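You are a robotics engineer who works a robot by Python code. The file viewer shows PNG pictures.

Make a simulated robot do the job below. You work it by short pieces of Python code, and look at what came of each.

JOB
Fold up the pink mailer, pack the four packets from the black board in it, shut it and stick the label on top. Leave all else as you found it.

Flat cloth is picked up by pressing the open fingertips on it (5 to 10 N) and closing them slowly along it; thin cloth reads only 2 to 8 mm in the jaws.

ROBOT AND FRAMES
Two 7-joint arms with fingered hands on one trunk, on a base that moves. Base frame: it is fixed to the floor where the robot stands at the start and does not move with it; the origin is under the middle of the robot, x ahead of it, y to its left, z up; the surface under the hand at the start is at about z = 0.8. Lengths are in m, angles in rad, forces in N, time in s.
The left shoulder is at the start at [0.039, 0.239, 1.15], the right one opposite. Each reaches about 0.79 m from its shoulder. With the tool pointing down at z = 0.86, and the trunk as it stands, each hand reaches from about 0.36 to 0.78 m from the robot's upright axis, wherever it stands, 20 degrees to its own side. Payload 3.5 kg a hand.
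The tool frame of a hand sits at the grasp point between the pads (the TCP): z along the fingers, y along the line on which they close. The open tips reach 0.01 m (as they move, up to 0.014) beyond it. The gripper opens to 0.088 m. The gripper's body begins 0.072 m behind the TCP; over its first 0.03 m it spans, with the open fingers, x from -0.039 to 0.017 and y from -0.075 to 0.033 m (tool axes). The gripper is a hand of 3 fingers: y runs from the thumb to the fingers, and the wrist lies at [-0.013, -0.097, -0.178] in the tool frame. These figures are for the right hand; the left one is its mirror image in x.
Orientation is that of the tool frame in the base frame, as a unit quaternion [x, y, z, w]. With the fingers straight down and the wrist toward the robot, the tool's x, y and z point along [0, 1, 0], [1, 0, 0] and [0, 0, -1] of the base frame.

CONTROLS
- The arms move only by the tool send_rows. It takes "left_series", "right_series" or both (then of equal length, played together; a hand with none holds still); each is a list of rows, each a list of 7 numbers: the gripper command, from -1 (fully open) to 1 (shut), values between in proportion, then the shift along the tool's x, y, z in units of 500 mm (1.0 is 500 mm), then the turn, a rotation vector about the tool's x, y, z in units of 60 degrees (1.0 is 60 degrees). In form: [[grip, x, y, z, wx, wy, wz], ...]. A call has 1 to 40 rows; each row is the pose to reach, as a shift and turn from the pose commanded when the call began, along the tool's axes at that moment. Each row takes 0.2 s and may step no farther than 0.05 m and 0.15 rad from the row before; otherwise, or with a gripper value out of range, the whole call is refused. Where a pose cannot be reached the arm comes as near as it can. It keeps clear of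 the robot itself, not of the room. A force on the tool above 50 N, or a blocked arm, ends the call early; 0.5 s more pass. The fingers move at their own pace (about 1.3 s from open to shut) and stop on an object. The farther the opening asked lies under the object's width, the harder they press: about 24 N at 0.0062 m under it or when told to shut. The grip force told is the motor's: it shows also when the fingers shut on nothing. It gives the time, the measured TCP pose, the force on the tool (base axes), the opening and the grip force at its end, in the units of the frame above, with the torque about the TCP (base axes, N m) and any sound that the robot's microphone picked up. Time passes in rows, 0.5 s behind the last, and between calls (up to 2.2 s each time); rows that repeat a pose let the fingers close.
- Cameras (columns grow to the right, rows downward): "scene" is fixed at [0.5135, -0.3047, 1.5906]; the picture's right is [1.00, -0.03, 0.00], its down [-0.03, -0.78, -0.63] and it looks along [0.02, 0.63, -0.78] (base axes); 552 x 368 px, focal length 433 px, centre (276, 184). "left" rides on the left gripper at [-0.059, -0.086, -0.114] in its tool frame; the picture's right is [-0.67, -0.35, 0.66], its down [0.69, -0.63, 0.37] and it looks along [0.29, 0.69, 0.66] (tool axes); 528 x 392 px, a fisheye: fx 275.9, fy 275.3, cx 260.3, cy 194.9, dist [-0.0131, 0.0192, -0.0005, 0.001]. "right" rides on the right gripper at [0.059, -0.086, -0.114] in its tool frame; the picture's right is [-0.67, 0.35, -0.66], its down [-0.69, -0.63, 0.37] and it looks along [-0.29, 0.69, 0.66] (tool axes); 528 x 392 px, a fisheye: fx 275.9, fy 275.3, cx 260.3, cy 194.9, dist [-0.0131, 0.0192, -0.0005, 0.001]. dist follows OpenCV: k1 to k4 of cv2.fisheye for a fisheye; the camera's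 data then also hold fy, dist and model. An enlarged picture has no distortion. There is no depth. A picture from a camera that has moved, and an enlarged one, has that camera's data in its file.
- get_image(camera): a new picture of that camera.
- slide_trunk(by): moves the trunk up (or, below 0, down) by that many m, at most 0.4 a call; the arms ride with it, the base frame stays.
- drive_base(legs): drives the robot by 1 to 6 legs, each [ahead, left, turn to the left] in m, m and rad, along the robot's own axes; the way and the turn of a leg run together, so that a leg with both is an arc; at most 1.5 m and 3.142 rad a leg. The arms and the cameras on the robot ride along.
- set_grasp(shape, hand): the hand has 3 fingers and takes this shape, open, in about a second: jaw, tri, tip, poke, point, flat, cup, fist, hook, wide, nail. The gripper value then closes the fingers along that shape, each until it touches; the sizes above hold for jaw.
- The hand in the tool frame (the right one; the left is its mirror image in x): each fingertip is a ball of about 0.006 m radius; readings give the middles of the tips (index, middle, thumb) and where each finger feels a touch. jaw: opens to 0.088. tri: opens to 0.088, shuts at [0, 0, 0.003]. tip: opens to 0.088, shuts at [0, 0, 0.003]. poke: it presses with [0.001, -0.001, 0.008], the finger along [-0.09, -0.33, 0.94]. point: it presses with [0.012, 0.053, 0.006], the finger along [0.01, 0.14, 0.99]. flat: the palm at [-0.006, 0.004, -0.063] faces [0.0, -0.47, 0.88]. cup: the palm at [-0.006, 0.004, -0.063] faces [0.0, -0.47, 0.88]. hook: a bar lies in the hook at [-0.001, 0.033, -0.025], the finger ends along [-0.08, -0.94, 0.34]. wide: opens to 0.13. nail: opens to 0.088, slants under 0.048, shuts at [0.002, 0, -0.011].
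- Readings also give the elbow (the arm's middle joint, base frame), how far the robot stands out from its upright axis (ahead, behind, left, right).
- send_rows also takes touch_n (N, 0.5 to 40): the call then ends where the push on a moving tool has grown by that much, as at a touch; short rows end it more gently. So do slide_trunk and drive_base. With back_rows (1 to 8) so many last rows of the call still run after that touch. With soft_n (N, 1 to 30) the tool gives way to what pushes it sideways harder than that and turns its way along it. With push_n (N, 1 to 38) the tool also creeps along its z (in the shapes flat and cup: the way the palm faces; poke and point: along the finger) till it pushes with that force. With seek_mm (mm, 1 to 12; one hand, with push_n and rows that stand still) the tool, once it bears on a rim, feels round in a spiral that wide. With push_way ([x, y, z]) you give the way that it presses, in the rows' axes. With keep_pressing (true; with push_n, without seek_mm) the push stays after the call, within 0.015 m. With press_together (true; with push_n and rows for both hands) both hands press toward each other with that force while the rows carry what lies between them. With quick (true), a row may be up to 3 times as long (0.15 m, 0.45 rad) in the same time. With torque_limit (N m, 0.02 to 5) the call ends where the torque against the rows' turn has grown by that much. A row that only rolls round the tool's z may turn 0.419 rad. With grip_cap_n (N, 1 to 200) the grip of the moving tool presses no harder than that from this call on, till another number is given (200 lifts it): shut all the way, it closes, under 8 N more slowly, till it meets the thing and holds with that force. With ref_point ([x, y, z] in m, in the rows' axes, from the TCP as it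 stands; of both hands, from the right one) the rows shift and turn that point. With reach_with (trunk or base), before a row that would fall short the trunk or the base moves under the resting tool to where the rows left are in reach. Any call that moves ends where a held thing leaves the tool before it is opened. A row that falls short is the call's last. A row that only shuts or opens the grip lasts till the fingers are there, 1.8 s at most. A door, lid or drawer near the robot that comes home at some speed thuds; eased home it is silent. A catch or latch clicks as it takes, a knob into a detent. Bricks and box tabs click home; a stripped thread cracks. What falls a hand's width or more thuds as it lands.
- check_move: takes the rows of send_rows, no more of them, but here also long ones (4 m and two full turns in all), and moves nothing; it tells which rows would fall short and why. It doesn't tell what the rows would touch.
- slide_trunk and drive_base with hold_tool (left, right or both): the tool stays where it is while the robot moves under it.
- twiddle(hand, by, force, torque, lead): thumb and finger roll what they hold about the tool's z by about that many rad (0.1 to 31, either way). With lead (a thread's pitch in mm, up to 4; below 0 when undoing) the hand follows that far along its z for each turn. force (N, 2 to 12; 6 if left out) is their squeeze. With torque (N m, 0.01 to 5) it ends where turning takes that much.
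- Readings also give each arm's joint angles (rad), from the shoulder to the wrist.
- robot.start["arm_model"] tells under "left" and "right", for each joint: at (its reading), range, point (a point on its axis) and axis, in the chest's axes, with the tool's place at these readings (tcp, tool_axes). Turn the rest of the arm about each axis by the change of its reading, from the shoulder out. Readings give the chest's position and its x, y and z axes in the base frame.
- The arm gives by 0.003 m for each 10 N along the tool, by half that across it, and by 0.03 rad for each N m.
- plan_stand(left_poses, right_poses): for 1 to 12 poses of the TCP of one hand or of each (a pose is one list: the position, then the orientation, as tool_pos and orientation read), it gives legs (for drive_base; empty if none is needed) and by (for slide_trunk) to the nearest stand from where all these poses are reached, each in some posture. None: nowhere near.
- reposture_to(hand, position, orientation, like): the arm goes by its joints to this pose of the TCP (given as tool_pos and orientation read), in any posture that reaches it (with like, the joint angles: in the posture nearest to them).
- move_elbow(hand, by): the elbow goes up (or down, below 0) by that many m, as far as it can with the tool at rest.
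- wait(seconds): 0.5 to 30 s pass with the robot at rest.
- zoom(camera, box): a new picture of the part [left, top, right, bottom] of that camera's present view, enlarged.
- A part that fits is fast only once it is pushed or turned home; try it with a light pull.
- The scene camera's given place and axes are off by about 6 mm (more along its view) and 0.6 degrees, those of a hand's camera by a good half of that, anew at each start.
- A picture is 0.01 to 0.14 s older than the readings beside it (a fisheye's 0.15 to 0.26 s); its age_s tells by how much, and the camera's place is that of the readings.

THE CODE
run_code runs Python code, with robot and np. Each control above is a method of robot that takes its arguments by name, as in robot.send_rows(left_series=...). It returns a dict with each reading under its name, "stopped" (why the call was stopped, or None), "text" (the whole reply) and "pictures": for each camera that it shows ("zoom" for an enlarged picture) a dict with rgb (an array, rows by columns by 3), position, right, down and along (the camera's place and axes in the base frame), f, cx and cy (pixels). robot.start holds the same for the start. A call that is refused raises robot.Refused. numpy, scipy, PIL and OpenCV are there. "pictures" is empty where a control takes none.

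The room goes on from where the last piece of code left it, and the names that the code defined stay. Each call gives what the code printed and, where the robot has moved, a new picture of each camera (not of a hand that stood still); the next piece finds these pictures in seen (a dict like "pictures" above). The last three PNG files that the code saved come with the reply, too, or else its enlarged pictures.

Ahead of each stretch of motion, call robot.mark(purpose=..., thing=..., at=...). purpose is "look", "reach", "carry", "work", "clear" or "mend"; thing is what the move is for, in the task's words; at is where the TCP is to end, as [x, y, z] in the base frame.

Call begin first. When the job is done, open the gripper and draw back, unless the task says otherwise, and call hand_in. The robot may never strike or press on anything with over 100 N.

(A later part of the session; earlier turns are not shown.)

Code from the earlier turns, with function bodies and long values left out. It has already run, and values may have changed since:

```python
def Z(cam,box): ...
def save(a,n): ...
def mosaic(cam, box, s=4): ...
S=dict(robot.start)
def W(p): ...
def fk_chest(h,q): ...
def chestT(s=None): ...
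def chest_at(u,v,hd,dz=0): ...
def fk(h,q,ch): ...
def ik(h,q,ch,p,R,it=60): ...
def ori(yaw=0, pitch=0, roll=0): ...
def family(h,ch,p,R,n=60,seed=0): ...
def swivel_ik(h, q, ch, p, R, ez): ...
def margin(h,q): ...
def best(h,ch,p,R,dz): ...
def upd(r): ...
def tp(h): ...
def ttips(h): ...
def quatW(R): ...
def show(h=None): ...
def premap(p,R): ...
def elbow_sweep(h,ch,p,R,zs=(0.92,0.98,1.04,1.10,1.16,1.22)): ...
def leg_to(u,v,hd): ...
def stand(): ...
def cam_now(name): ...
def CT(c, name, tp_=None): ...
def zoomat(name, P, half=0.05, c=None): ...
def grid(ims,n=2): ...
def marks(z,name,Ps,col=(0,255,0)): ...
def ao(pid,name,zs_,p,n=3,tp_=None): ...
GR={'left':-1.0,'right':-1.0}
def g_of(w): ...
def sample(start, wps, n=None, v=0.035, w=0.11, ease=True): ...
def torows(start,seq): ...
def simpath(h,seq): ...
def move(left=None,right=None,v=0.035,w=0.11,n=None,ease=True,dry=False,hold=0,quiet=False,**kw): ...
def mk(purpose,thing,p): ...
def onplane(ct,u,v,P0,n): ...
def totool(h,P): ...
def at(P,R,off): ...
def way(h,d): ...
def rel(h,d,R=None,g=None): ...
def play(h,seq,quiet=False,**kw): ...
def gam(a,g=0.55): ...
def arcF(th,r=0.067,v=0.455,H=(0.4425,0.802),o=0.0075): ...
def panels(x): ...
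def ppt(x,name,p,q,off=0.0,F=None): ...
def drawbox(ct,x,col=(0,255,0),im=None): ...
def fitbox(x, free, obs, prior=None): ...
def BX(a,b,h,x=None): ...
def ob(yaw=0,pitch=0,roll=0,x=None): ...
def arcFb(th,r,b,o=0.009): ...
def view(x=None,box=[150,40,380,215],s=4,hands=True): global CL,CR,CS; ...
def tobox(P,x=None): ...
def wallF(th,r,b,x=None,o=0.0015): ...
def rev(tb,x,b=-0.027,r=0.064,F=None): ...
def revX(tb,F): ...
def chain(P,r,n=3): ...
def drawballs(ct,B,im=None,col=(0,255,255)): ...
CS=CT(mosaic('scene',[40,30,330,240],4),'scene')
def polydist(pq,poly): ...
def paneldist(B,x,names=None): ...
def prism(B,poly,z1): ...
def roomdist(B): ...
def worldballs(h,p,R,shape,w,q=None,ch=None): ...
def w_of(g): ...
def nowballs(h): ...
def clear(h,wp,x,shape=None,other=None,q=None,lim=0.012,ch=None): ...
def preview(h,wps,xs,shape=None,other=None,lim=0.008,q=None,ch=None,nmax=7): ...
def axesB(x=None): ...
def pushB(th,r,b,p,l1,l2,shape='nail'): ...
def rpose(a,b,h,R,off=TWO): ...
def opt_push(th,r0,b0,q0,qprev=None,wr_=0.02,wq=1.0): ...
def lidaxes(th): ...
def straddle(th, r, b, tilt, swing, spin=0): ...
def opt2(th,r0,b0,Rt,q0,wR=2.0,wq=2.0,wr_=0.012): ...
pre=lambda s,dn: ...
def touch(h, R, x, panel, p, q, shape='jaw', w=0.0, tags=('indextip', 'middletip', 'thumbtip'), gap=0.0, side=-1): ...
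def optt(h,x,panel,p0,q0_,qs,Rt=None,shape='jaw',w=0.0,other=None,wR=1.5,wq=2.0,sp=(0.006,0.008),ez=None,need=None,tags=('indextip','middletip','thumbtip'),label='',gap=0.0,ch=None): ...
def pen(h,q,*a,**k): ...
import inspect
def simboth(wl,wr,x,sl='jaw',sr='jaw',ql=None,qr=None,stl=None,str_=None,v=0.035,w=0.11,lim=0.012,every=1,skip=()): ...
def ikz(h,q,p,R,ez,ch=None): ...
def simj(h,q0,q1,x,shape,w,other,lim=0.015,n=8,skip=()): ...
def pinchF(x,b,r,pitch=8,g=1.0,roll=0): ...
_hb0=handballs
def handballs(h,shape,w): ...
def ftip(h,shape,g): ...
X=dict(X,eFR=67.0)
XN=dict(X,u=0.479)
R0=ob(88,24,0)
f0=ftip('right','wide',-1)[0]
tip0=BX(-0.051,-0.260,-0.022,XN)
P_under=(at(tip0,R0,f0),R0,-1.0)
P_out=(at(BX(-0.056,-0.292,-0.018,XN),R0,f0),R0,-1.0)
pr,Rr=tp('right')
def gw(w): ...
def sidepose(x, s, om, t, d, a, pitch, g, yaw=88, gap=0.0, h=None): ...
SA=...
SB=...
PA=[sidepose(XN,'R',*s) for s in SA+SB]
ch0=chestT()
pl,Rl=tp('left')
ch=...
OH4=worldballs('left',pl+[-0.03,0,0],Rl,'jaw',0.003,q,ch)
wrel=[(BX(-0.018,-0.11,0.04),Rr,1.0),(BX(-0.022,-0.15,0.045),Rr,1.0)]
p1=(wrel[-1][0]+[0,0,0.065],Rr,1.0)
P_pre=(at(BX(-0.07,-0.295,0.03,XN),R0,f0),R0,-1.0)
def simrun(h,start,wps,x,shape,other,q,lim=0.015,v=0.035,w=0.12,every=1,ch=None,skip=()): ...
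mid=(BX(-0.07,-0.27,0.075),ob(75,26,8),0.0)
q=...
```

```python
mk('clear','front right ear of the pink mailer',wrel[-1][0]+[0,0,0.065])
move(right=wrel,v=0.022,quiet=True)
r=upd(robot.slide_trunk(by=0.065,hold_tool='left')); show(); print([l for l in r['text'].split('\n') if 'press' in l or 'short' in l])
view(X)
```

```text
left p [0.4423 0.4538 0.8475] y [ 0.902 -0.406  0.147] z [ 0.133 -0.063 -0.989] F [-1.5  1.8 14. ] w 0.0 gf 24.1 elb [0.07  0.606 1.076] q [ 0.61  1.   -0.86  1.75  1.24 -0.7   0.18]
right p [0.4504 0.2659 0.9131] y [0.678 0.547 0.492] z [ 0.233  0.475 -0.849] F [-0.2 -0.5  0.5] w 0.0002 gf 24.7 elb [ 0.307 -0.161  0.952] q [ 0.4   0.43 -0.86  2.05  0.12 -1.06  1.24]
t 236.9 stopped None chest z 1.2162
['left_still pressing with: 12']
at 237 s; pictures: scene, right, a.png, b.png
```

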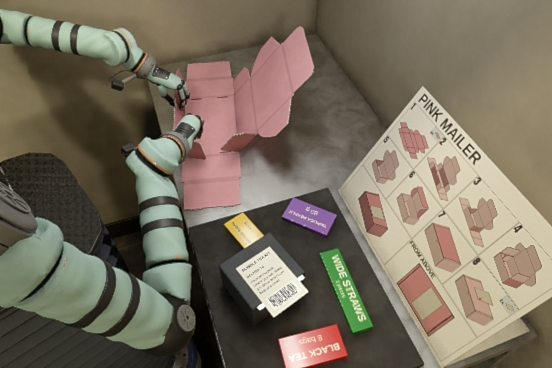

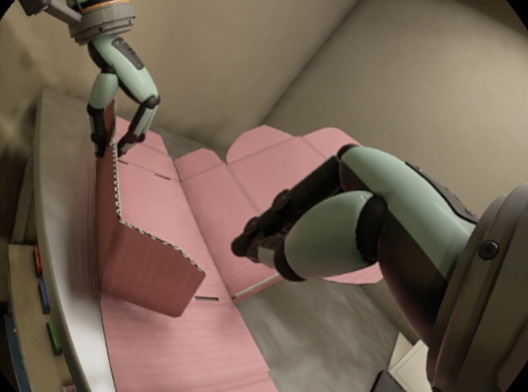

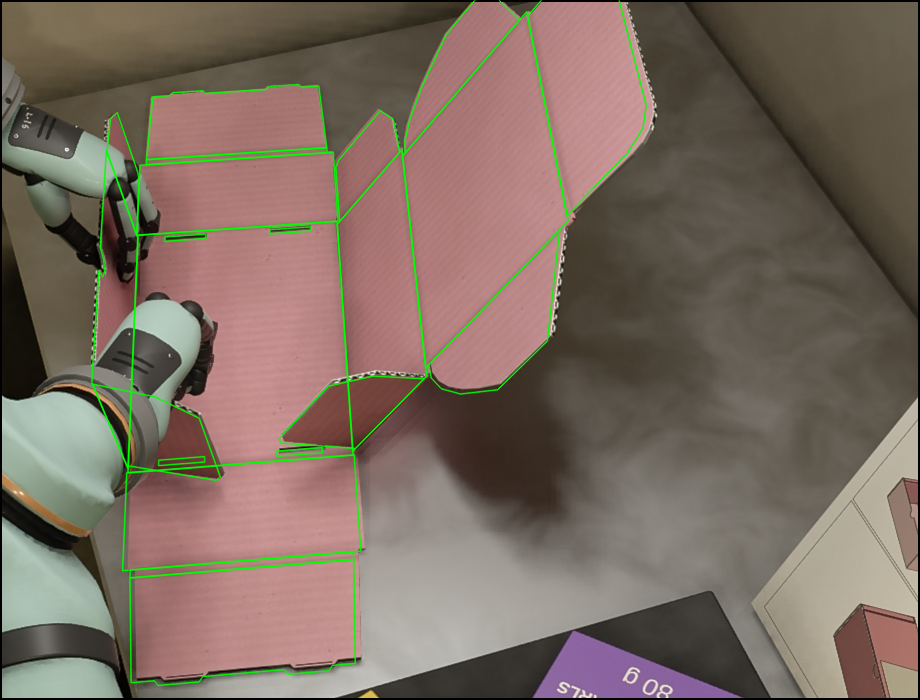

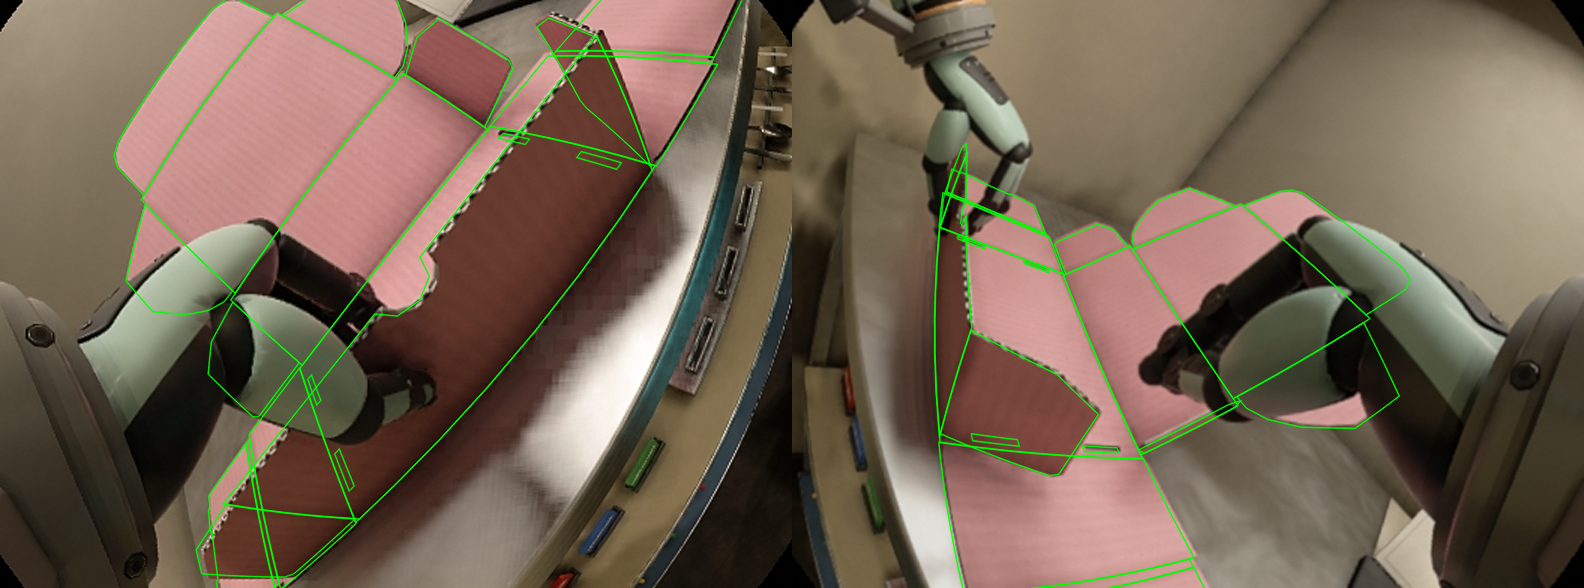

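```python
q=np.array(S['right_joint angles']); ch=chestT()
def simside(q):
    q=simrun('right',P_pre,[P_out,P_under],XN,'wide',OH4,q,0.02,ch=ch,every=3)
    for (wp,xx),s in zip(PA,SA+SB):
        q,e,o=clear('right',wp,xx,'wide',OH4,q,0.015,ch)
        print('  ',s[:2],round(e,4),np.round(q,2),np.round(fk('right',q,ch)[2][3],2),[k for k in o if not(k[1] in('index','middle','indextip','middletip') and k[2]=='iR')][:3])
q=simrun('right',tp('right')+(1.0,),[mid,P_pre],XN,'jaw',OH4,q,0.02,ch=ch,every=2); simside(q)
qpre,e=ikz('right',q,P_pre[0],R0,1.065); print(qpre,e)
simj('right',np.array(S['right_joint angles']),qpre,XN,'jaw',0,OH4,0.02); simside(qpre)
```

```text
0.0 [ 0.4  0.5 -0.9  2.1  0.1 -1.   1.2] [ 0.31 -0.17  0.96] []
0.0 [ 0.3  0.7 -0.9  2.2  0.2 -0.9  1.2] [ 0.3  -0.24  0.98] []
0.0 [ 0.2  0.9 -1.   2.3  0.1 -0.7  1.1] [ 0.29 -0.29  1.01] []
0.0 [ 0.1  1.  -1.   2.2 -0.1 -0.4  1. ] [ 0.27 -0.32  1.03] []
0.0 [ 0.   1.  -1.   2.2 -0.2 -0.3  0.9] [ 0.25 -0.34  1.04] []
0.0 [ 0.   1.  -1.   2.1 -0.3 -0.2  0.9] [ 0.25 -0.33  1.03] []
0.0 [ 0.1  0.9 -1.1  1.9 -0.3 -0.2  0.9] [ 0.26 -0.3   1.  ] [(1, 'middle', 'table'), (1, 'middletip', 'table'), (4, 'middle', 'iR'), (5, 'index', 'iR')]
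   (10, 0) 0.0 [ 0.18  0.95 -1.1   2.06 -0.19 -0.29  0.91] [ 0.28 -0.31  1.02] []
   (25, 0) 0.0001 [ 0.32  1.02 -1.17  2.2  -0.02 -0.46  0.97] [ 0.31 -0.31  1.04] []
   (45, 0) 0.0 [ 0.56  1.03 -1.25  2.31  0.27 -0.71  1.02] [ 0.37 -0.28  1.07] []
   (70, 0) 0.0 [ 0.83  0.94 -1.27  2.29  0.59 -0.92  1.07] [ 0.42 -0.23  1.09] []
   (95, 0) 0.0 [ 1.03  0.78 -1.29  2.12  0.82 -1.01  1.07] [ 0.45 -0.16  1.11] []
   (97, 25) 0.0 [ 1.13  0.69 -1.31  1.97  0.93 -1.    1.02] [ 0.46 -0.13  1.12] []
   (97, 50) 0.0 [ 1.18  0.61 -1.33  1.83  1.   -0.98  0.97] [ 0.46 -0.1   1.12] []
   (95, 70) 0.0 [ 1.21  0.56 -1.35  1.74  1.05 -0.96  0.92] [ 0.46 -0.08  1.13] []
   (92, 95) 0.0 [ 1.24  0.5  -1.39  1.64  1.13 -0.97  0.88] [ 0.46 -0.06  1.13] []
   (91, 120) 0.0 [ 1.2   0.47 -1.4   1.59  1.09 -0.93  0.85] [ 0.45 -0.06  1.11] [(5, 'thumbtip', 'eFR'), (9, 'thumb', 'eFR'), (9, 'thumb', 'oR')]
   (90, 150) 0.0 [ 1.16  0.46 -1.42  1.55  1.04 -0.89  0.83] [ 0.45 -0.06  1.1 ] [(-2, 'thumb', 'oR'), (-1, 'thumbtip', 'oR'), (1, 'thumb', 'sR')]
   (90, 180) 0.0 [ 1.13  0.48 -1.42  1.58  1.   -0.88  0.84] [ 0.45 -0.07  1.09] [(1, 'thumbtip', 'oR'), (4, 'thumb', 'eFR'), (5, 'thumb', 'oR')]
[ 0.3477  1.1131 -1.4164  2.1762 -0.7678 -0.4627  1.6579] 3.574918139293004e-12
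[ 0.007 -0.147  0.112] [ 0.31 -0.16  0.95] []
[ 0.005 -0.163  0.098] [ 0.31 -0.18  0.96] []
[-0.    -0.181  0.084] [ 0.32 -0.21  0.97] []
[-0.008 -0.202  0.069] [ 0.32 -0.23  0.98] []
[-0.018 -0.225  0.053] [ 0.32 -0.25  1.  ] []
[-0.03  -0.253  0.036] [ 0.32 -0.27  1.01] []
[-0.044 -0.283  0.02 ] [ 0.32 -0.29  1.03] [(11, 'thumbtip', 'iR'), (15, 'indextip', 'iR'), (15, 'middletip', 'iR'), (16, 'thumbtip', 'table')]
[-0.059 -0.318  0.005] [ 0.32 -0.31  1.05] [(19, 'middletip', 'table')]
[-0.075 -0.356 -0.009] [ 0.32 -0.32  1.06] []
0.0 [ 0.3  1.1 -1.4  2.1 -0.8 -0.4  1.7] [ 0.31 -0.32  1.06] []
0.0 [ 0.4  0.9 -1.4  1.9 -0.9 -0.3  1.7] [ 0.32 -0.29  1.02] [(1, 'middle', 'table'), (1, 'middletip', 'table'), (4, 'middle', 'iR'), (5, 'index', 'iR')]
   (10, 0) 0.0001 [ 0.45  1.03 -1.44  2.07 -0.7  -0.45  1.66] [ 0.34 -0.3   1.05] []
   (25, 0) 0.0002 [ 0.63  1.08 -1.54  2.2  -0.42 -0.57  1.57] [ 0.37 -0.29  1.08] []
   (45, 0) 0.0 [ 0.89  1.07 -1.62  2.31 -0.03 -0.73  1.5 ] [ 0.41 -0.26  1.12] []
   (70, 0) 0.0 [ 1.16  0.97 -1.64  2.29  0.34 -0.83  1.47] [ 0.45 -0.2   1.16] []
   (95, 0) 0.0 [ 1.37  0.81 -1.66  2.12  0.62 -0.82  1.43] [ 0.47 -0.14  1.19] []
   (97, 25) 0.0 [ 1.47  0.72 -1.69  1.97  0.74 -0.76  1.37] [ 0.48 -0.1   1.21] []
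   (97, 50) 0.0 [ 1.52  0.62 -1.73  1.84  0.84 -0.7   1.31] [ 0.48 -0.07  1.21] []
   (95, 70) 0.0 [ 1.56  0.56 -1.77  1.74  0.92 -0.64  1.25] [ 0.47 -0.05  1.22] []
   (92, 95) 0.0 [ 1.6   0.49 -1.84  1.64  1.04 -0.61  1.18] [ 0.47 -0.02  1.22] []
   (91, 120) 0.0 [ 1.55  0.45 -1.84  1.59  1.   -0.59  1.18] [ 0.47 -0.02  1.2 ] [(5, 'thumbtip', 'eFR'), (9, 'thumb', 'eFR'), (9, 'thumb', 'oR')]
   (90, 150) 0.0 [ 1.5   0.44 -1.84  1.55  0.94 -0.58  1.18] [ 0.46 -0.02  1.18] [(-2, 'thumb', 'oR'), (-1, 'thumbtip', 'oR'), (1, 'thumb', 'sR')]
   (90, 180) 0.0 [ 1.45  0.46 -1.83  1.58  0.88 -0.59  1.2 ] [ 0.47 -0.03  1.17] [(1, 'thumbtip', 'oR'), (4, 'thumb', 'eFR'), (5, 'thumb', 'oR')]
at 237 s; pictures: none, as the robot has not moved
```

```python
R0=ob(88,16,0)
P_pre=(at(BX(-0.07,-0.295,0.025,XN),R0,f0),R0,-1.0); mid=(BX(-0.06,-0.27,0.08),ob(76,20,8),0.0)
q=simrun('right',tp('right')+(1.0,),[mid,P_pre],XN,'jaw',OH4,np.array(S['right_joint angles']),0.02,ch=ch,every=2)
pl,Rl=tp('left'); zl=Rl[:,2]
wl=[(pl-zl*0.0045,Rl,1.0),(pl-zl*0.0045+[-0.033,0,0],Rl,1.0)]
mk('carry','pink mailer, right flap over the table edge',wl[-1][0])
move(left=wl,right=[mid,P_pre],v=0.035,w=0.11)
view(XN)
```

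```text
0.0 [ 0.4  0.5 -0.9  2.1  0.2 -1.   1.2] [ 0.31 -0.17  0.96] []
0.0 [ 0.4  0.7 -0.9  2.2  0.3 -1.   1.1] [ 0.32 -0.24  0.99] []
0.0 [ 0.3  0.9 -1.   2.3  0.3 -0.8  1. ] [ 0.32 -0.29  1.03] []
0.0 [ 0.2  1.  -1.1  2.3  0.2 -0.6  0.9] [ 0.3  -0.32  1.04] []
0.0 [ 0.1  1.1 -1.1  2.3  0.1 -0.5  0.8] [ 0.28 -0.33  1.05] []
9 rows
left p [0.4086 0.4535 0.8472] y [ 0.901 -0.409  0.143] z [ 0.129 -0.061 -0.99 ] F [ 0.1 -0.3  1.7] w 0.0 gf 24.1 elb [0.04  0.614 1.078] q [ 0.52  1.07 -0.83  1.87  1.18 -0.68  0.23]
right p [0.318  0.0757 0.799 ] y [0.268 0.922 0.279] z [ 0.07  0.27 -0.96] F [-0.1 -1.1 -1. ] w 0.085 gf 0.0 elb [ 0.276 -0.332  1.046] q [ 0.12  1.06 -1.09  2.27  0.1  -0.51  0.77]
t 239.9 stopped None chest z 1.2145
   ['left_touch: [[-0.0046, -0.0004, 0.0037], [0.0048, -0.0006, 0.0053], [0.0005, -0.0046, 0.0015]]', "left joints allow a turn about the tool's z of: [4.189, -2.269]", "right joints allow a turn about the tool's z of: [1.396, -3.142]"]
at 240 s; pictures: scene, right, left, a.png, b.png
```

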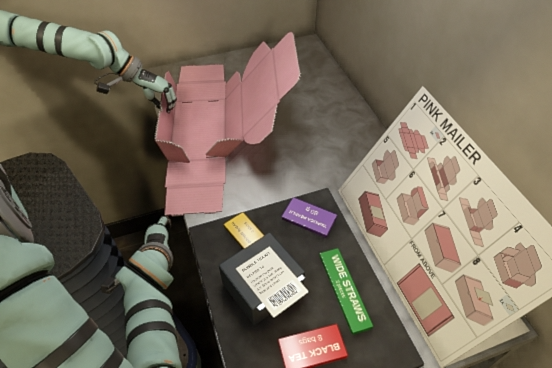

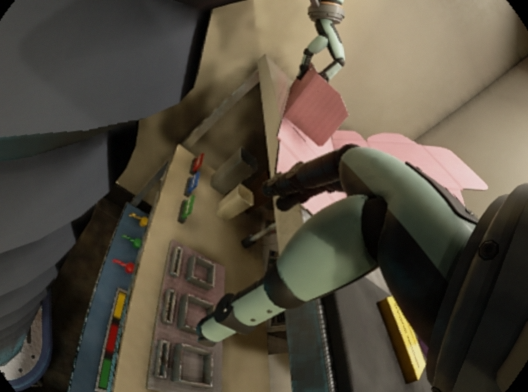

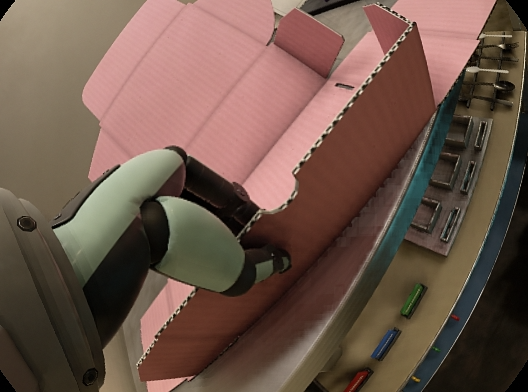

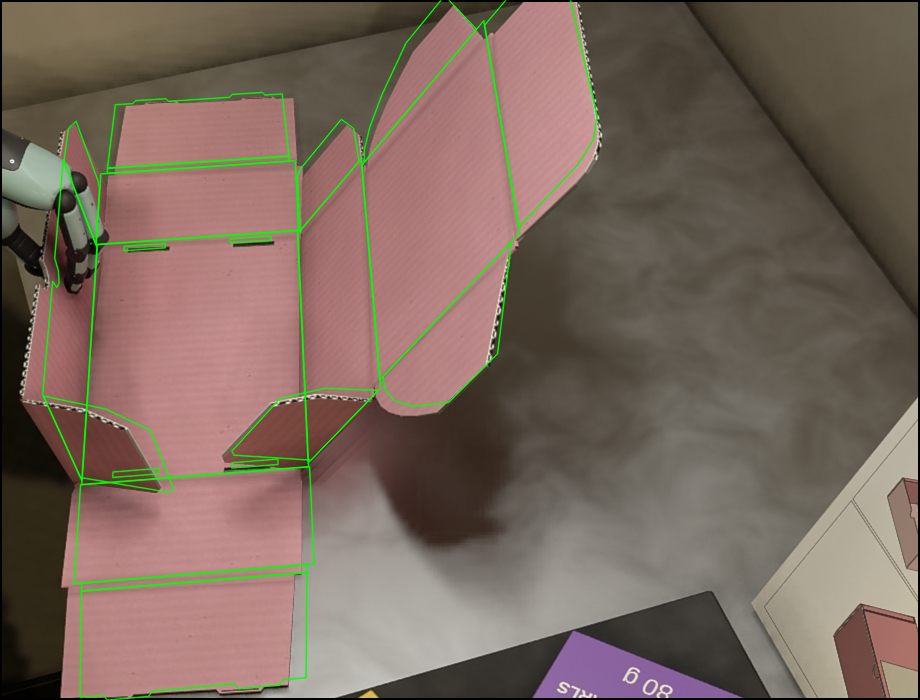

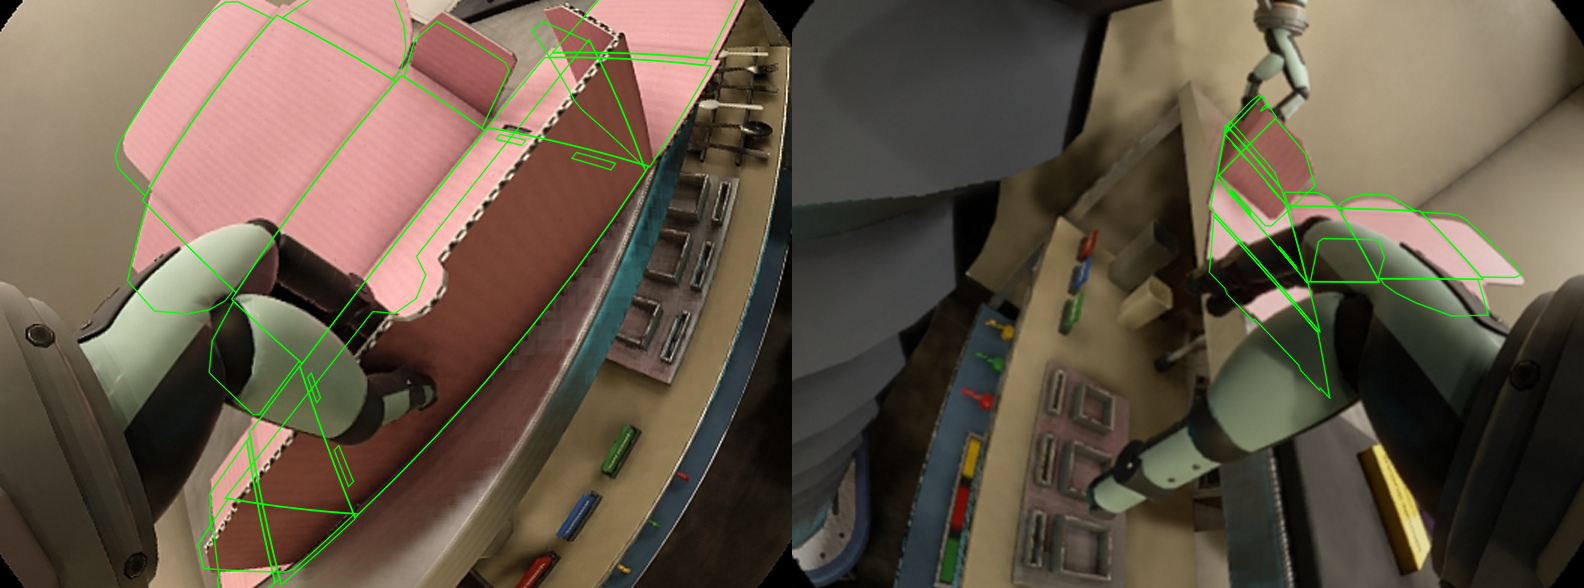

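```python
p,R=tp('left'); da=np.array([np.cos(np.radians(-16)),np.sin(np.radians(-16)),0])
mk('work','front wall of the pink mailer, to hold it down',p+da*0.007)
play('left',[(p,R,1.0),(p,R,1.0),(p+da*0.003,R,1.0),(p+da*0.0055,R,1.0),(p+da*0.0055,R,1.0)],push_n=12,keep_pressing=True)
mk('reach','right side flap of the pink mailer',P_under[0])
r=upd(robot.set_grasp(shape='wide',hand='right')); GR['right']=-1.0; show('right'); print(S['right_fingertips'])
view(dict(XN,u=0.478,v=0.401,yaw=-16.3))
```

```text
left p [0.4139 0.452  0.8484] y [ 0.901 -0.409  0.144] z [ 0.131 -0.06  -0.99 ] F [-1.7  0.8 11.9] w 0.0 gf 24.6 elb [0.047 0.616 1.078] q [ 0.53  1.05 -0.84  1.85  1.19 -0.69  0.23]
t 241.3 stopped None chest z 1.2147
   touch [[-0.0038, 0.0012, 0.0019], [0.0076, -0.0013, 0.0034], [0.001, -0.003, 0.0016]] ['left_still pressing with: 12']
right p [0.3167 0.0761 0.7996] y [0.268 0.922 0.279] z [ 0.072  0.27  -0.96 ] F [0.3 0.1 1.6] w 0.1288 gf 0.2 elb [ 0.278 -0.334  1.044] q [ 0.13  1.06 -1.09  2.26  0.1  -0.51  0.77]
t 242.2 stopped None chest z 1.2148
[[0.0056, 0.0699, -0.0121], [-0.0094, 0.0689, -0.0097], [-0.0016, -0.0704, -0.0116]]
at 242 s; pictures: scene, right, left, a.png, b.png
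```

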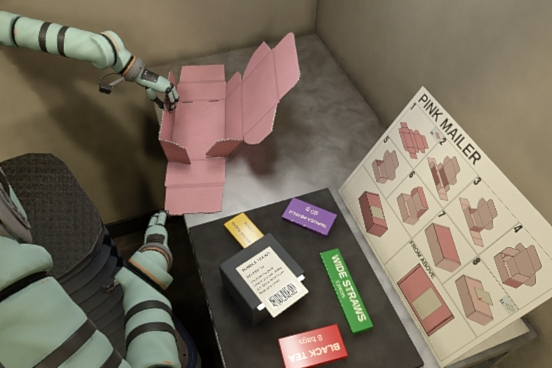

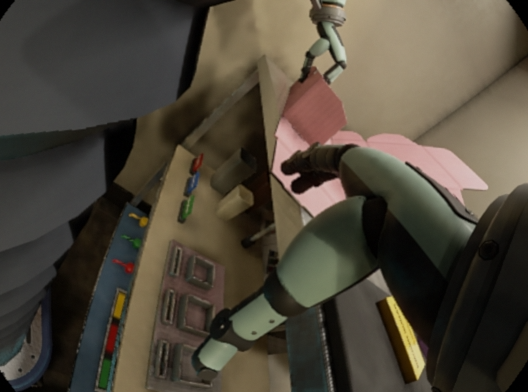

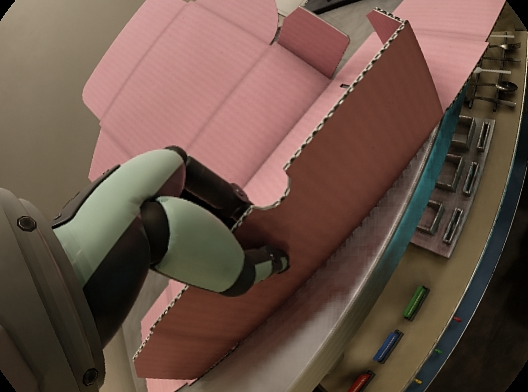

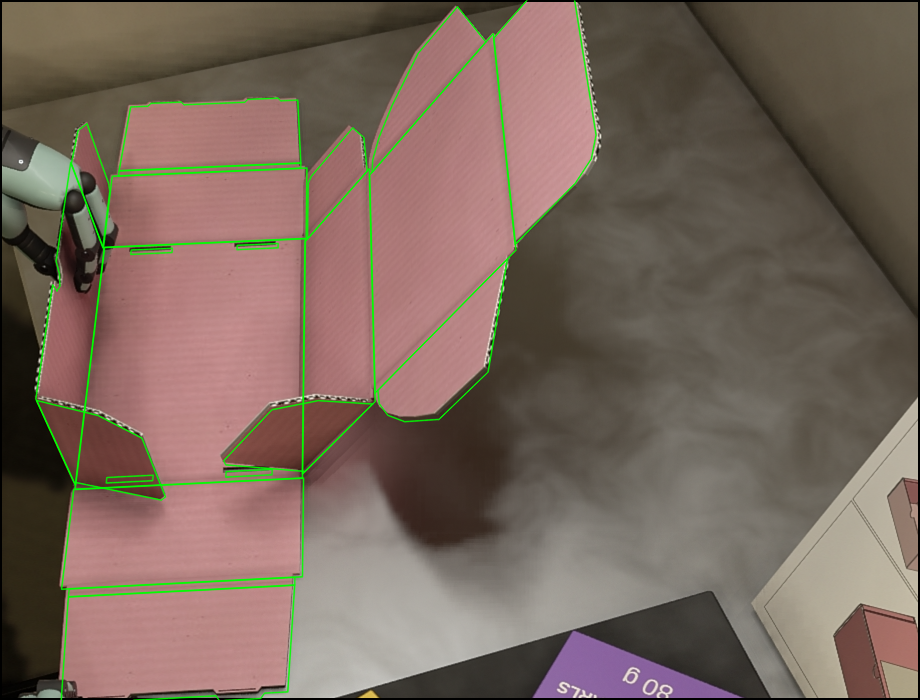

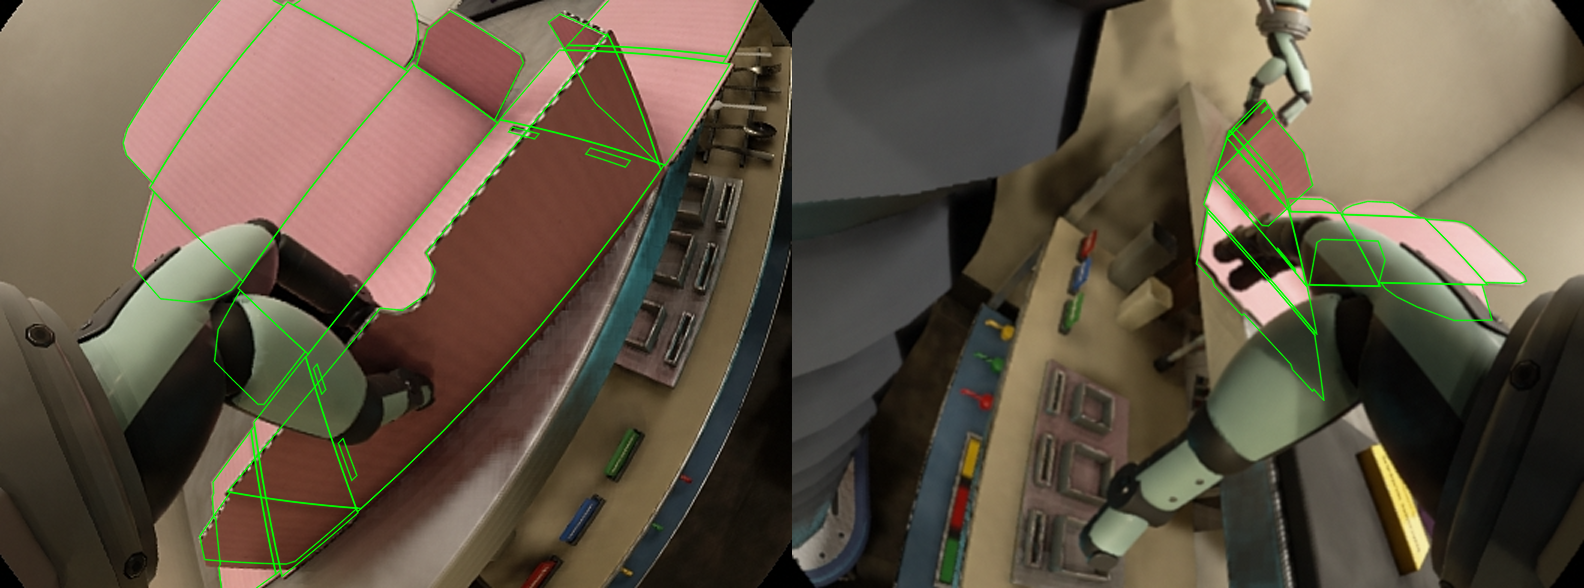

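```python
X=dict(XN,u=0.477,v=0.403,yaw=-16.3,F=83.0)
R0=ob(88,16,0); f0=np.array([-0.002,0.070,-0.011])
P_o1=(at(BX(-0.055,-0.295,0.0),R0,f0),R0,-1.0); P_o2=(at(BX(-0.05,-0.29,-0.022),R0,f0),R0,-1.0); P_under=(at(BX(-0.047,-0.258,-0.024),R0,f0),R0,-1.0)
SA=[(10,0,0.061,-0.047,16,-1),(25,0,0.060,-0.044,16,-1),(42,0,0.058,-0.038,15,-1),(60,0,0.057,-0.03,13,-1),(76,0,0.056,-0.024,12,-1),(90,0,0.056,-0.018,10,-1)]
PA=[sidepose(X,'R',*s) for s in SA]
OH4=nowballs('left')
q=simrun('right',tp('right')+(-1.0,),[P_o1,P_o2,P_under],X,'wide',OH4,np.array(S['right_joint angles']),0.012,v=0.02)
preview('right',[p_[0] for p_ in PA],[p_[1] for p_ in PA],'wide',OH4,0.015,q)
mk('reach','right side flap of the pink mailer',P_under[0])
move(right=[P_o1,P_o2,P_under],v=0.02)
print(tobox(ttips('right')))
mk('work','right side wall of the pink mailer',PA[-1][0][0])
move(right=[p_[0] for p_ in PA[:4]],v=0.018,w=0.08)
view(PA[3][1])
```

```text
0.0 [ 0.1  1.  -1.1  2.2  0.1 -0.5  0.8] [ 0.27 -0.33  1.04] []
0.0 [ 0.1  1.  -1.1  2.2  0.  -0.5  0.8] [ 0.26 -0.33  1.03] [(9, 'middletip', 'iR')]
0.0 [ 0.1  1.  -1.1  2.1  0.  -0.4  0.8] [ 0.26 -0.32  1.02] [(10, 'middletip', 'iR')]
0.0 [ 0.1  0.9 -1.1  2.1  0.  -0.4  0.8] [ 0.26 -0.31  1.01] [(11, 'middle', 'iR'), (12, 'middletip', 'iR')]
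0.0 [ 0.2  0.9 -1.1  2.   0.  -0.5  0.8] [ 0.27 -0.3   1.  ] [(4, 'middle', 'iR'), (5, 'index', 'iR'), (10, 'middle', 'table'), (10, 'middletip', 'table')]
0.0001 [ 0.2  0.9 -1.1  2.   0.1 -0.5  0.8] [ 0.27 -0.3   1.  ] [(0, 'middle', 'iR'), (1, 'index', 'iR'), (7, 'middle', 'table'), (7, 'middletip', 'table')]
0 err 0.0000 m 0.33 [ 0.2  0.9 -1.1  2.2  0.1 -0.6  0.8] middle/iR:-7 index/iR:-6 indextip/iR:-2 middletip/iR:-2
1 err 0.0000 m 0.23 [ 0.3  1.  -1.1  2.3  0.3 -0.7  0.8] middle/iR:-3 index/iR:-2 indextip/iR:-1 middletip/iR:-1
2 err 0.0001 m 0.16 [ 0.4  1.  -1.1  2.4  0.4 -0.9  0.9] indextip/iR:0 middletip/iR:0 index/iR:1 middle/iR:1
3 err 0.0001 m 0.16 [ 0.6  0.9 -1.1  2.4  0.6 -1.1  0.9] indextip/iR:0 middletip/iR:0 index/iR:4 middle/iR:4
4 err 0.0000 m 0.23 [ 0.7  0.8 -1.1  2.3  0.8 -1.1  1. ] indextip/iR:0 middletip/iR:0 index/iR:6 middle/iR:6
5 err 0.0000 m 0.33 [ 0.8  0.7 -1.1  2.2  0.9 -1.2  1. ] indextip/iR:0 middletip/iR:0 index/iR:7 middle/iR:7
6 rows
right p [0.3385 0.1067 0.7482] y [0.297 0.916 0.269] z [ 0.089  0.254 -0.963] F [-0.  -0.1 -0.2] w 0.1299 gf 0.1 elb [ 0.28  -0.295  1.009] q [ 0.18  0.89 -1.13  2.04  0.04 -0.48  0.78]
t 243.8 stopped None chest z 1.2139
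   ['left_still pressing with: 12', 'left_touch: [[-0.0044, 0.0007, 0.0019], [0.0077, -0.0009, 0.0032], [0.0001, -0.002, 0.0015]]', 'right_touch: [-, [-0.01, 0.0672, -0.0556], -]', "right joints allow a turn about the tool's z of: [1.222, -3.491]"]
[[-0.0536 -0.259  -0.0245]
 [-0.0387 -0.2584 -0.0249]
 [-0.0525 -0.3951 -0.0617]]
11 rows
right p [0.3704 0.1617 0.8942] y [0.306 0.924 0.23 ] z [ 0.064  0.222 -0.973] F [-0.2 -0.8 -0.1] w 0.13 gf 0.0 elb [ 0.375 -0.256  1.05 ] q [ 0.58  0.93 -1.09  2.37  0.61 -1.03  0.96]
t 246.5 stopped None chest z 1.213
   ['left_still pressing with: 12', 'left_touch: [[-0.0063, 0.0013, 0.0017], [0.0066, -0.0019, 0.0039], [0.0, -0.0033, 0.0019]]', 'right_touch: [-, [-0.0081, 0.0793, -0.0257], -]', "right joints allow a turn about the tool's z of: [1.571, -0.698]"]
at 246 s; pictures: scene, right, a.png, b.png
```

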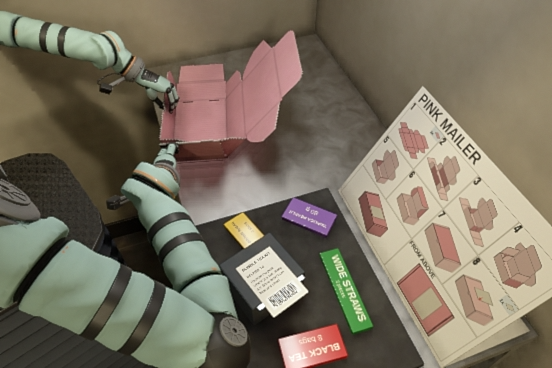

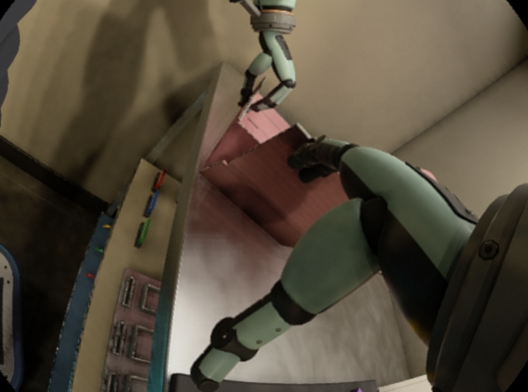

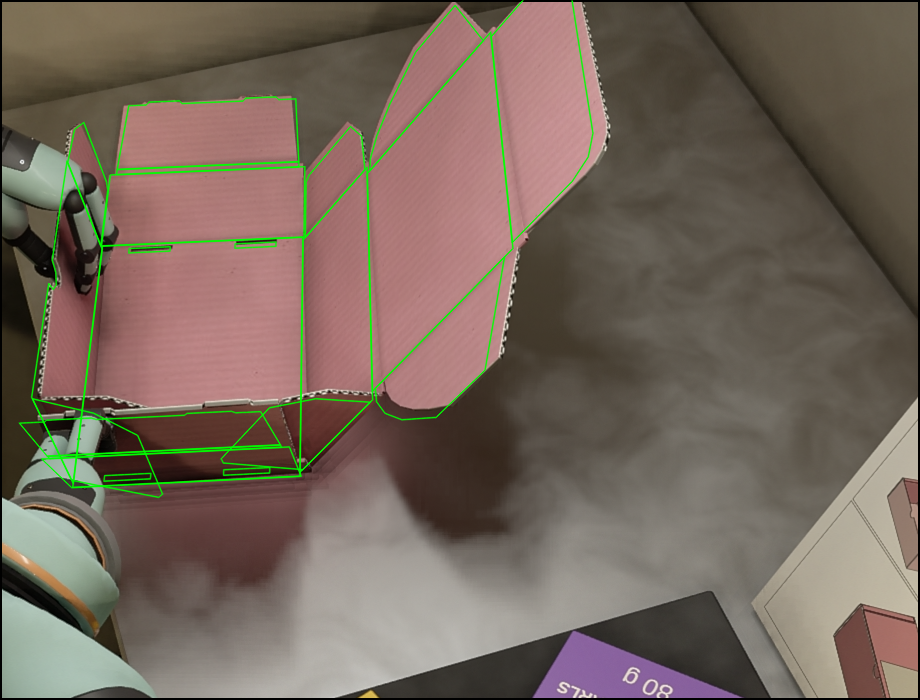

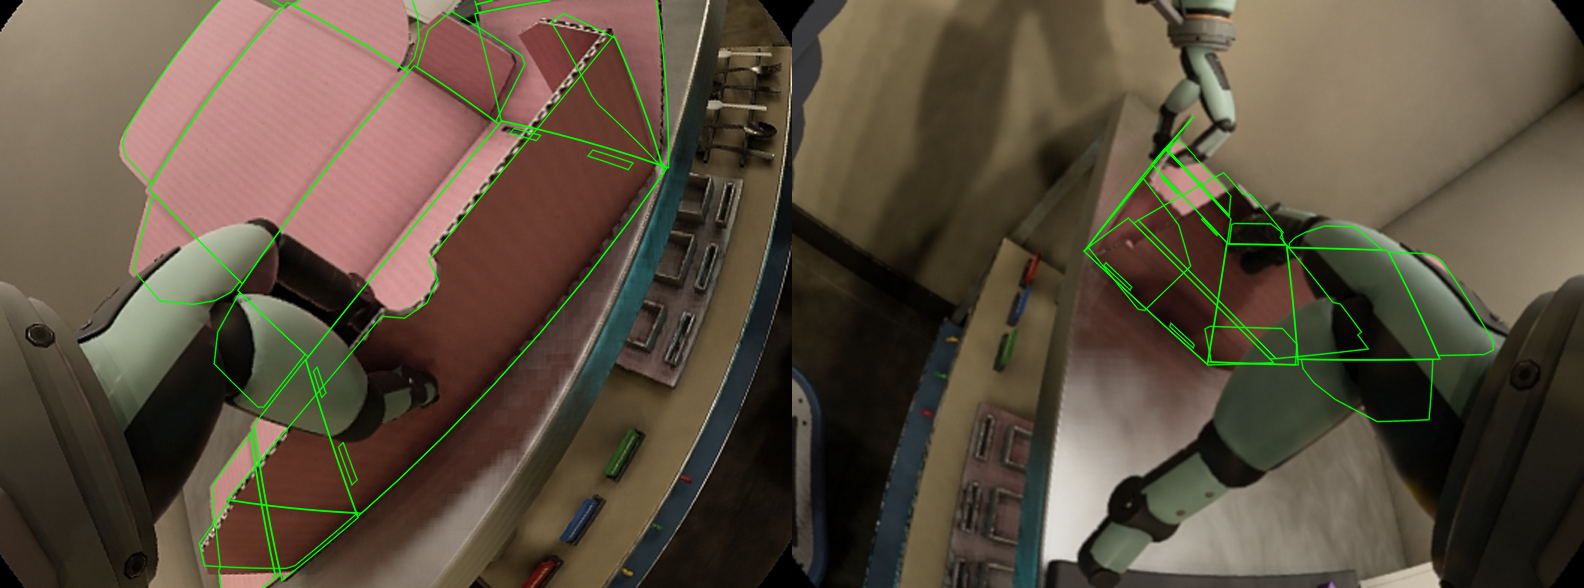

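```python
CS2=CT(mosaic('scene',[150,110,250,175],8),'scene'); save(CS2['rgb'],'a.png')
zl=Z('left',[300,0,480,140]); ZL=CT(zl,'left'); save(zl['rgb'],'b.png')
zr=Z('right',[190,70,350,260]); ZR=CT(zr,'right'); save(zr['rgb'],'c.png'); print(zl['rgb'].shape,zr['rgb'].shape, S['right_fingertips'])
```

```text
(528, 528, 3) (528, 528, 3) [[0.0056, 0.0699, -0.0121], [-0.0093, 0.0708, -0.0114], [0.0005, -0.0711, -0.0129]]
at 246 s; pictures: a.png, b.png, c.png
```

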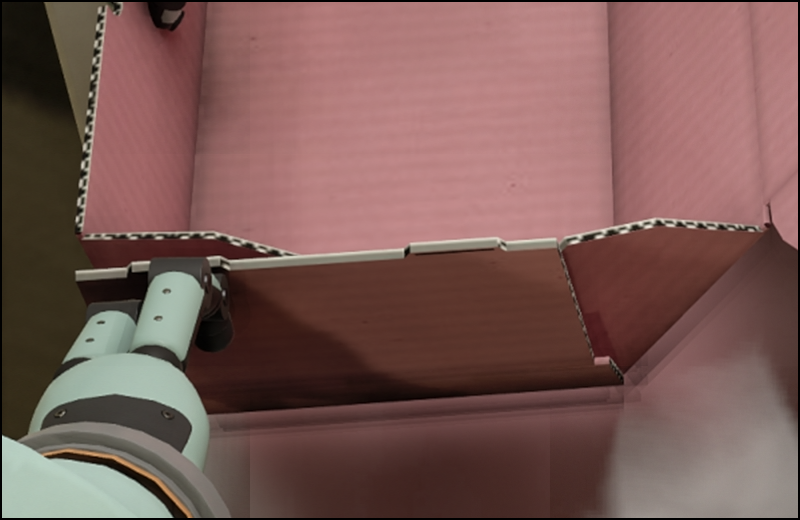

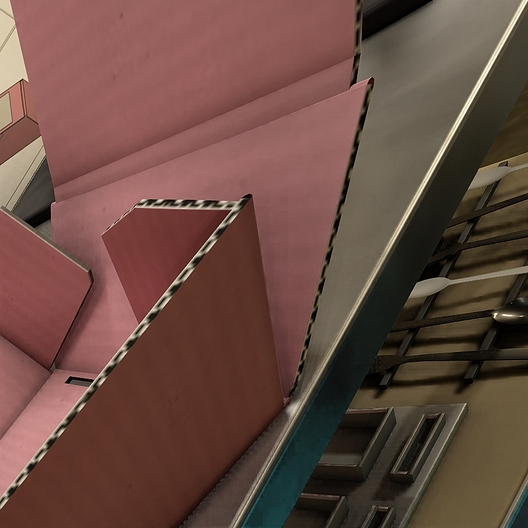

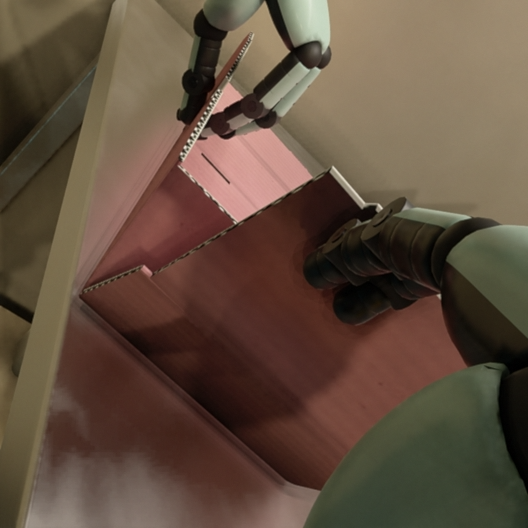

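```python
x2=fitbox(dict(X,oR=55,tR=15,eFR=78),['u','v','yaw','oR','tR','B','F','eFR','eBR'],[(CS2,77,273,'iR',0.0765,-0.063),(CS2,558,240,'iR',0.0765,0.063),(CS2,608,358,'oR',0.0787,0.0705),(CS2,80,234,'F',0.0763,-0.11),(CS2,657,220,'eBR',0.04,0.072),(CS2,222,234,'eFR',0.04,0.072),(CS2,765,226,'eBR',0,0.075),
 (ZL,371,79,'oR',0.0787,-0.0705),(ZL,52,203,'oR',0.0787,0.0705),(ZL,246,196,'F',0.0763,-0.11),(ZL,102,235,'eFR',0.065,0.059),(ZL,90,273,'eBR',0.065,0.007),(ZR,331,167,'iR',0.0765,-0.063),(ZR,145,265,'oR',0.0787,-0.0705),(ZR,81,293,'oR',0,-0.0705),(CS,294,98,'iL',0.0765,0.063),(CS,123,105,'iL',0.0765,-0.063),(CS,502,353,'dR',0.069,0.103)])
view(x2,hands=False)
```

```text
{'u': 0.4819, 'v': 0.4032, 'z': 0.8032, 'yaw': -14.7, 'F': 80.9, 'pitch': 0, 'roll': 0, 'B': 51.4, 'lid': 0.3, 'eBR': 66.0, 'eFR': 79.5, 'oR': 52.2, 'tR': 18.5} res mm [0.2 0.1 1.  0.3 2.  2.7 1.3 2.9 3.1 2.6 0.9 1.  0.4 1.1 1.6 2.4 1.1 3.6]
at 246 s; pictures: a.png
```

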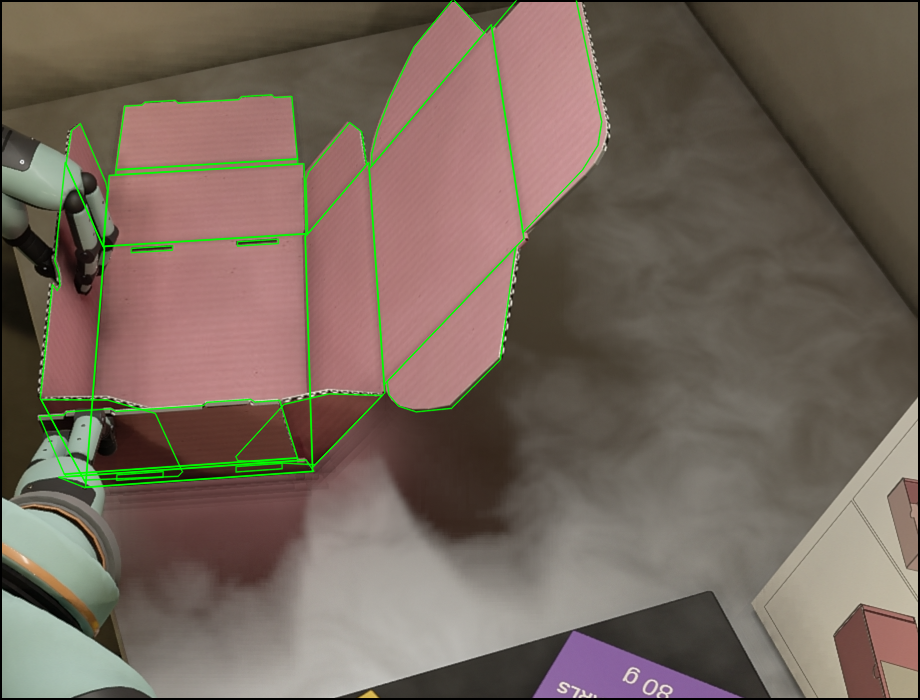

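```python
X=dict(x2); print(tobox(ttips('right')))
XA=dict(X,yaw=-14.0,u=0.4835)
S2=[(66,22,0.056,-0.03,12,-0.9),(79,28,0.056,-0.015,10,-0.7),(89,37,0.055,0.0,8,-0.5),(90,50,0.054,0.006,6,gw(0.088))]
PA=[sidepose(XA,'R',*s) for s in S2]
preview('right',[p_[0] for p_ in PA],[p_[1] for p_ in PA],'wide',nowballs('left'),0.015)
move(right=[p_[0] for p_ in PA],v=0.014,w=0.08,hold=3)
print(S['right_fingertips']); view(dict(PA[-1][1],eFR=90,eBR=90))
```

```text
[[-0.0479 -0.1965  0.1189]
 [-0.033  -0.1963  0.1183]
 [-0.0515 -0.3339  0.0872]]
0 err 0.0001 m 0.25 [ 0.8  0.9 -1.1  2.3  0.8 -1.1  0.9] indextip/iR:0 middletip/iR:0 index/iR:6 middle/iR:7
1 err 0.0001 m 0.39 [ 0.9  0.8 -1.1  2.1  0.9 -1.1  0.9] indextip/iR:0 middletip/iR:0 index/iR:6 middle/iR:7
2 err 0.0000 m 0.56 [ 1.   0.7 -1.1  2.   1.  -1.1  0.9] indextip/iR:0 middletip/iR:0 index/iR:7 middle/iR:7
3 err 0.0000 m 0.65 [ 1.1  0.6 -1.1  1.9  1.1 -1.1  0.8] indextip/iR:0 middletip/iR:0 index/iR:7 middle/iR:8
13 rows
right p [0.4562 0.2839 0.9266] y [0.271 0.957 0.102] z [ 0.03   0.097 -0.995] F [-0.8 -2.6  0.4] w 0.0887 gf 0.0 elb [ 0.452 -0.121  1.089] q [ 1.05  0.62 -1.13  1.87  1.09 -1.12  0.83]
t 249.8 stopped None chest z 1.213
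   ['left_mean force: [-2.71, 1.48, 11.39]', 'left_still pressing with: 12', 'left_touch: [[-0.006, 0.0014, 0.0013], [0.0065, -0.0015, 0.0027], [-0.0005, -0.0031, 0.0015]]', 'right_mean force: [-0.4, -2.51, 0.76]', 'right_touch: [-, [-0.0052, 0.0527, 0.0106], -]', "right joints allow a turn about the tool's z of: [1.745, -4.538]"]
[[0.0047, 0.0491, 0.0022], [-0.0093, 0.0507, 0.0051], [-0.0002, -0.0497, 0.0012]]
at 250 s; pictures: scene, right, a.png, b.png
```

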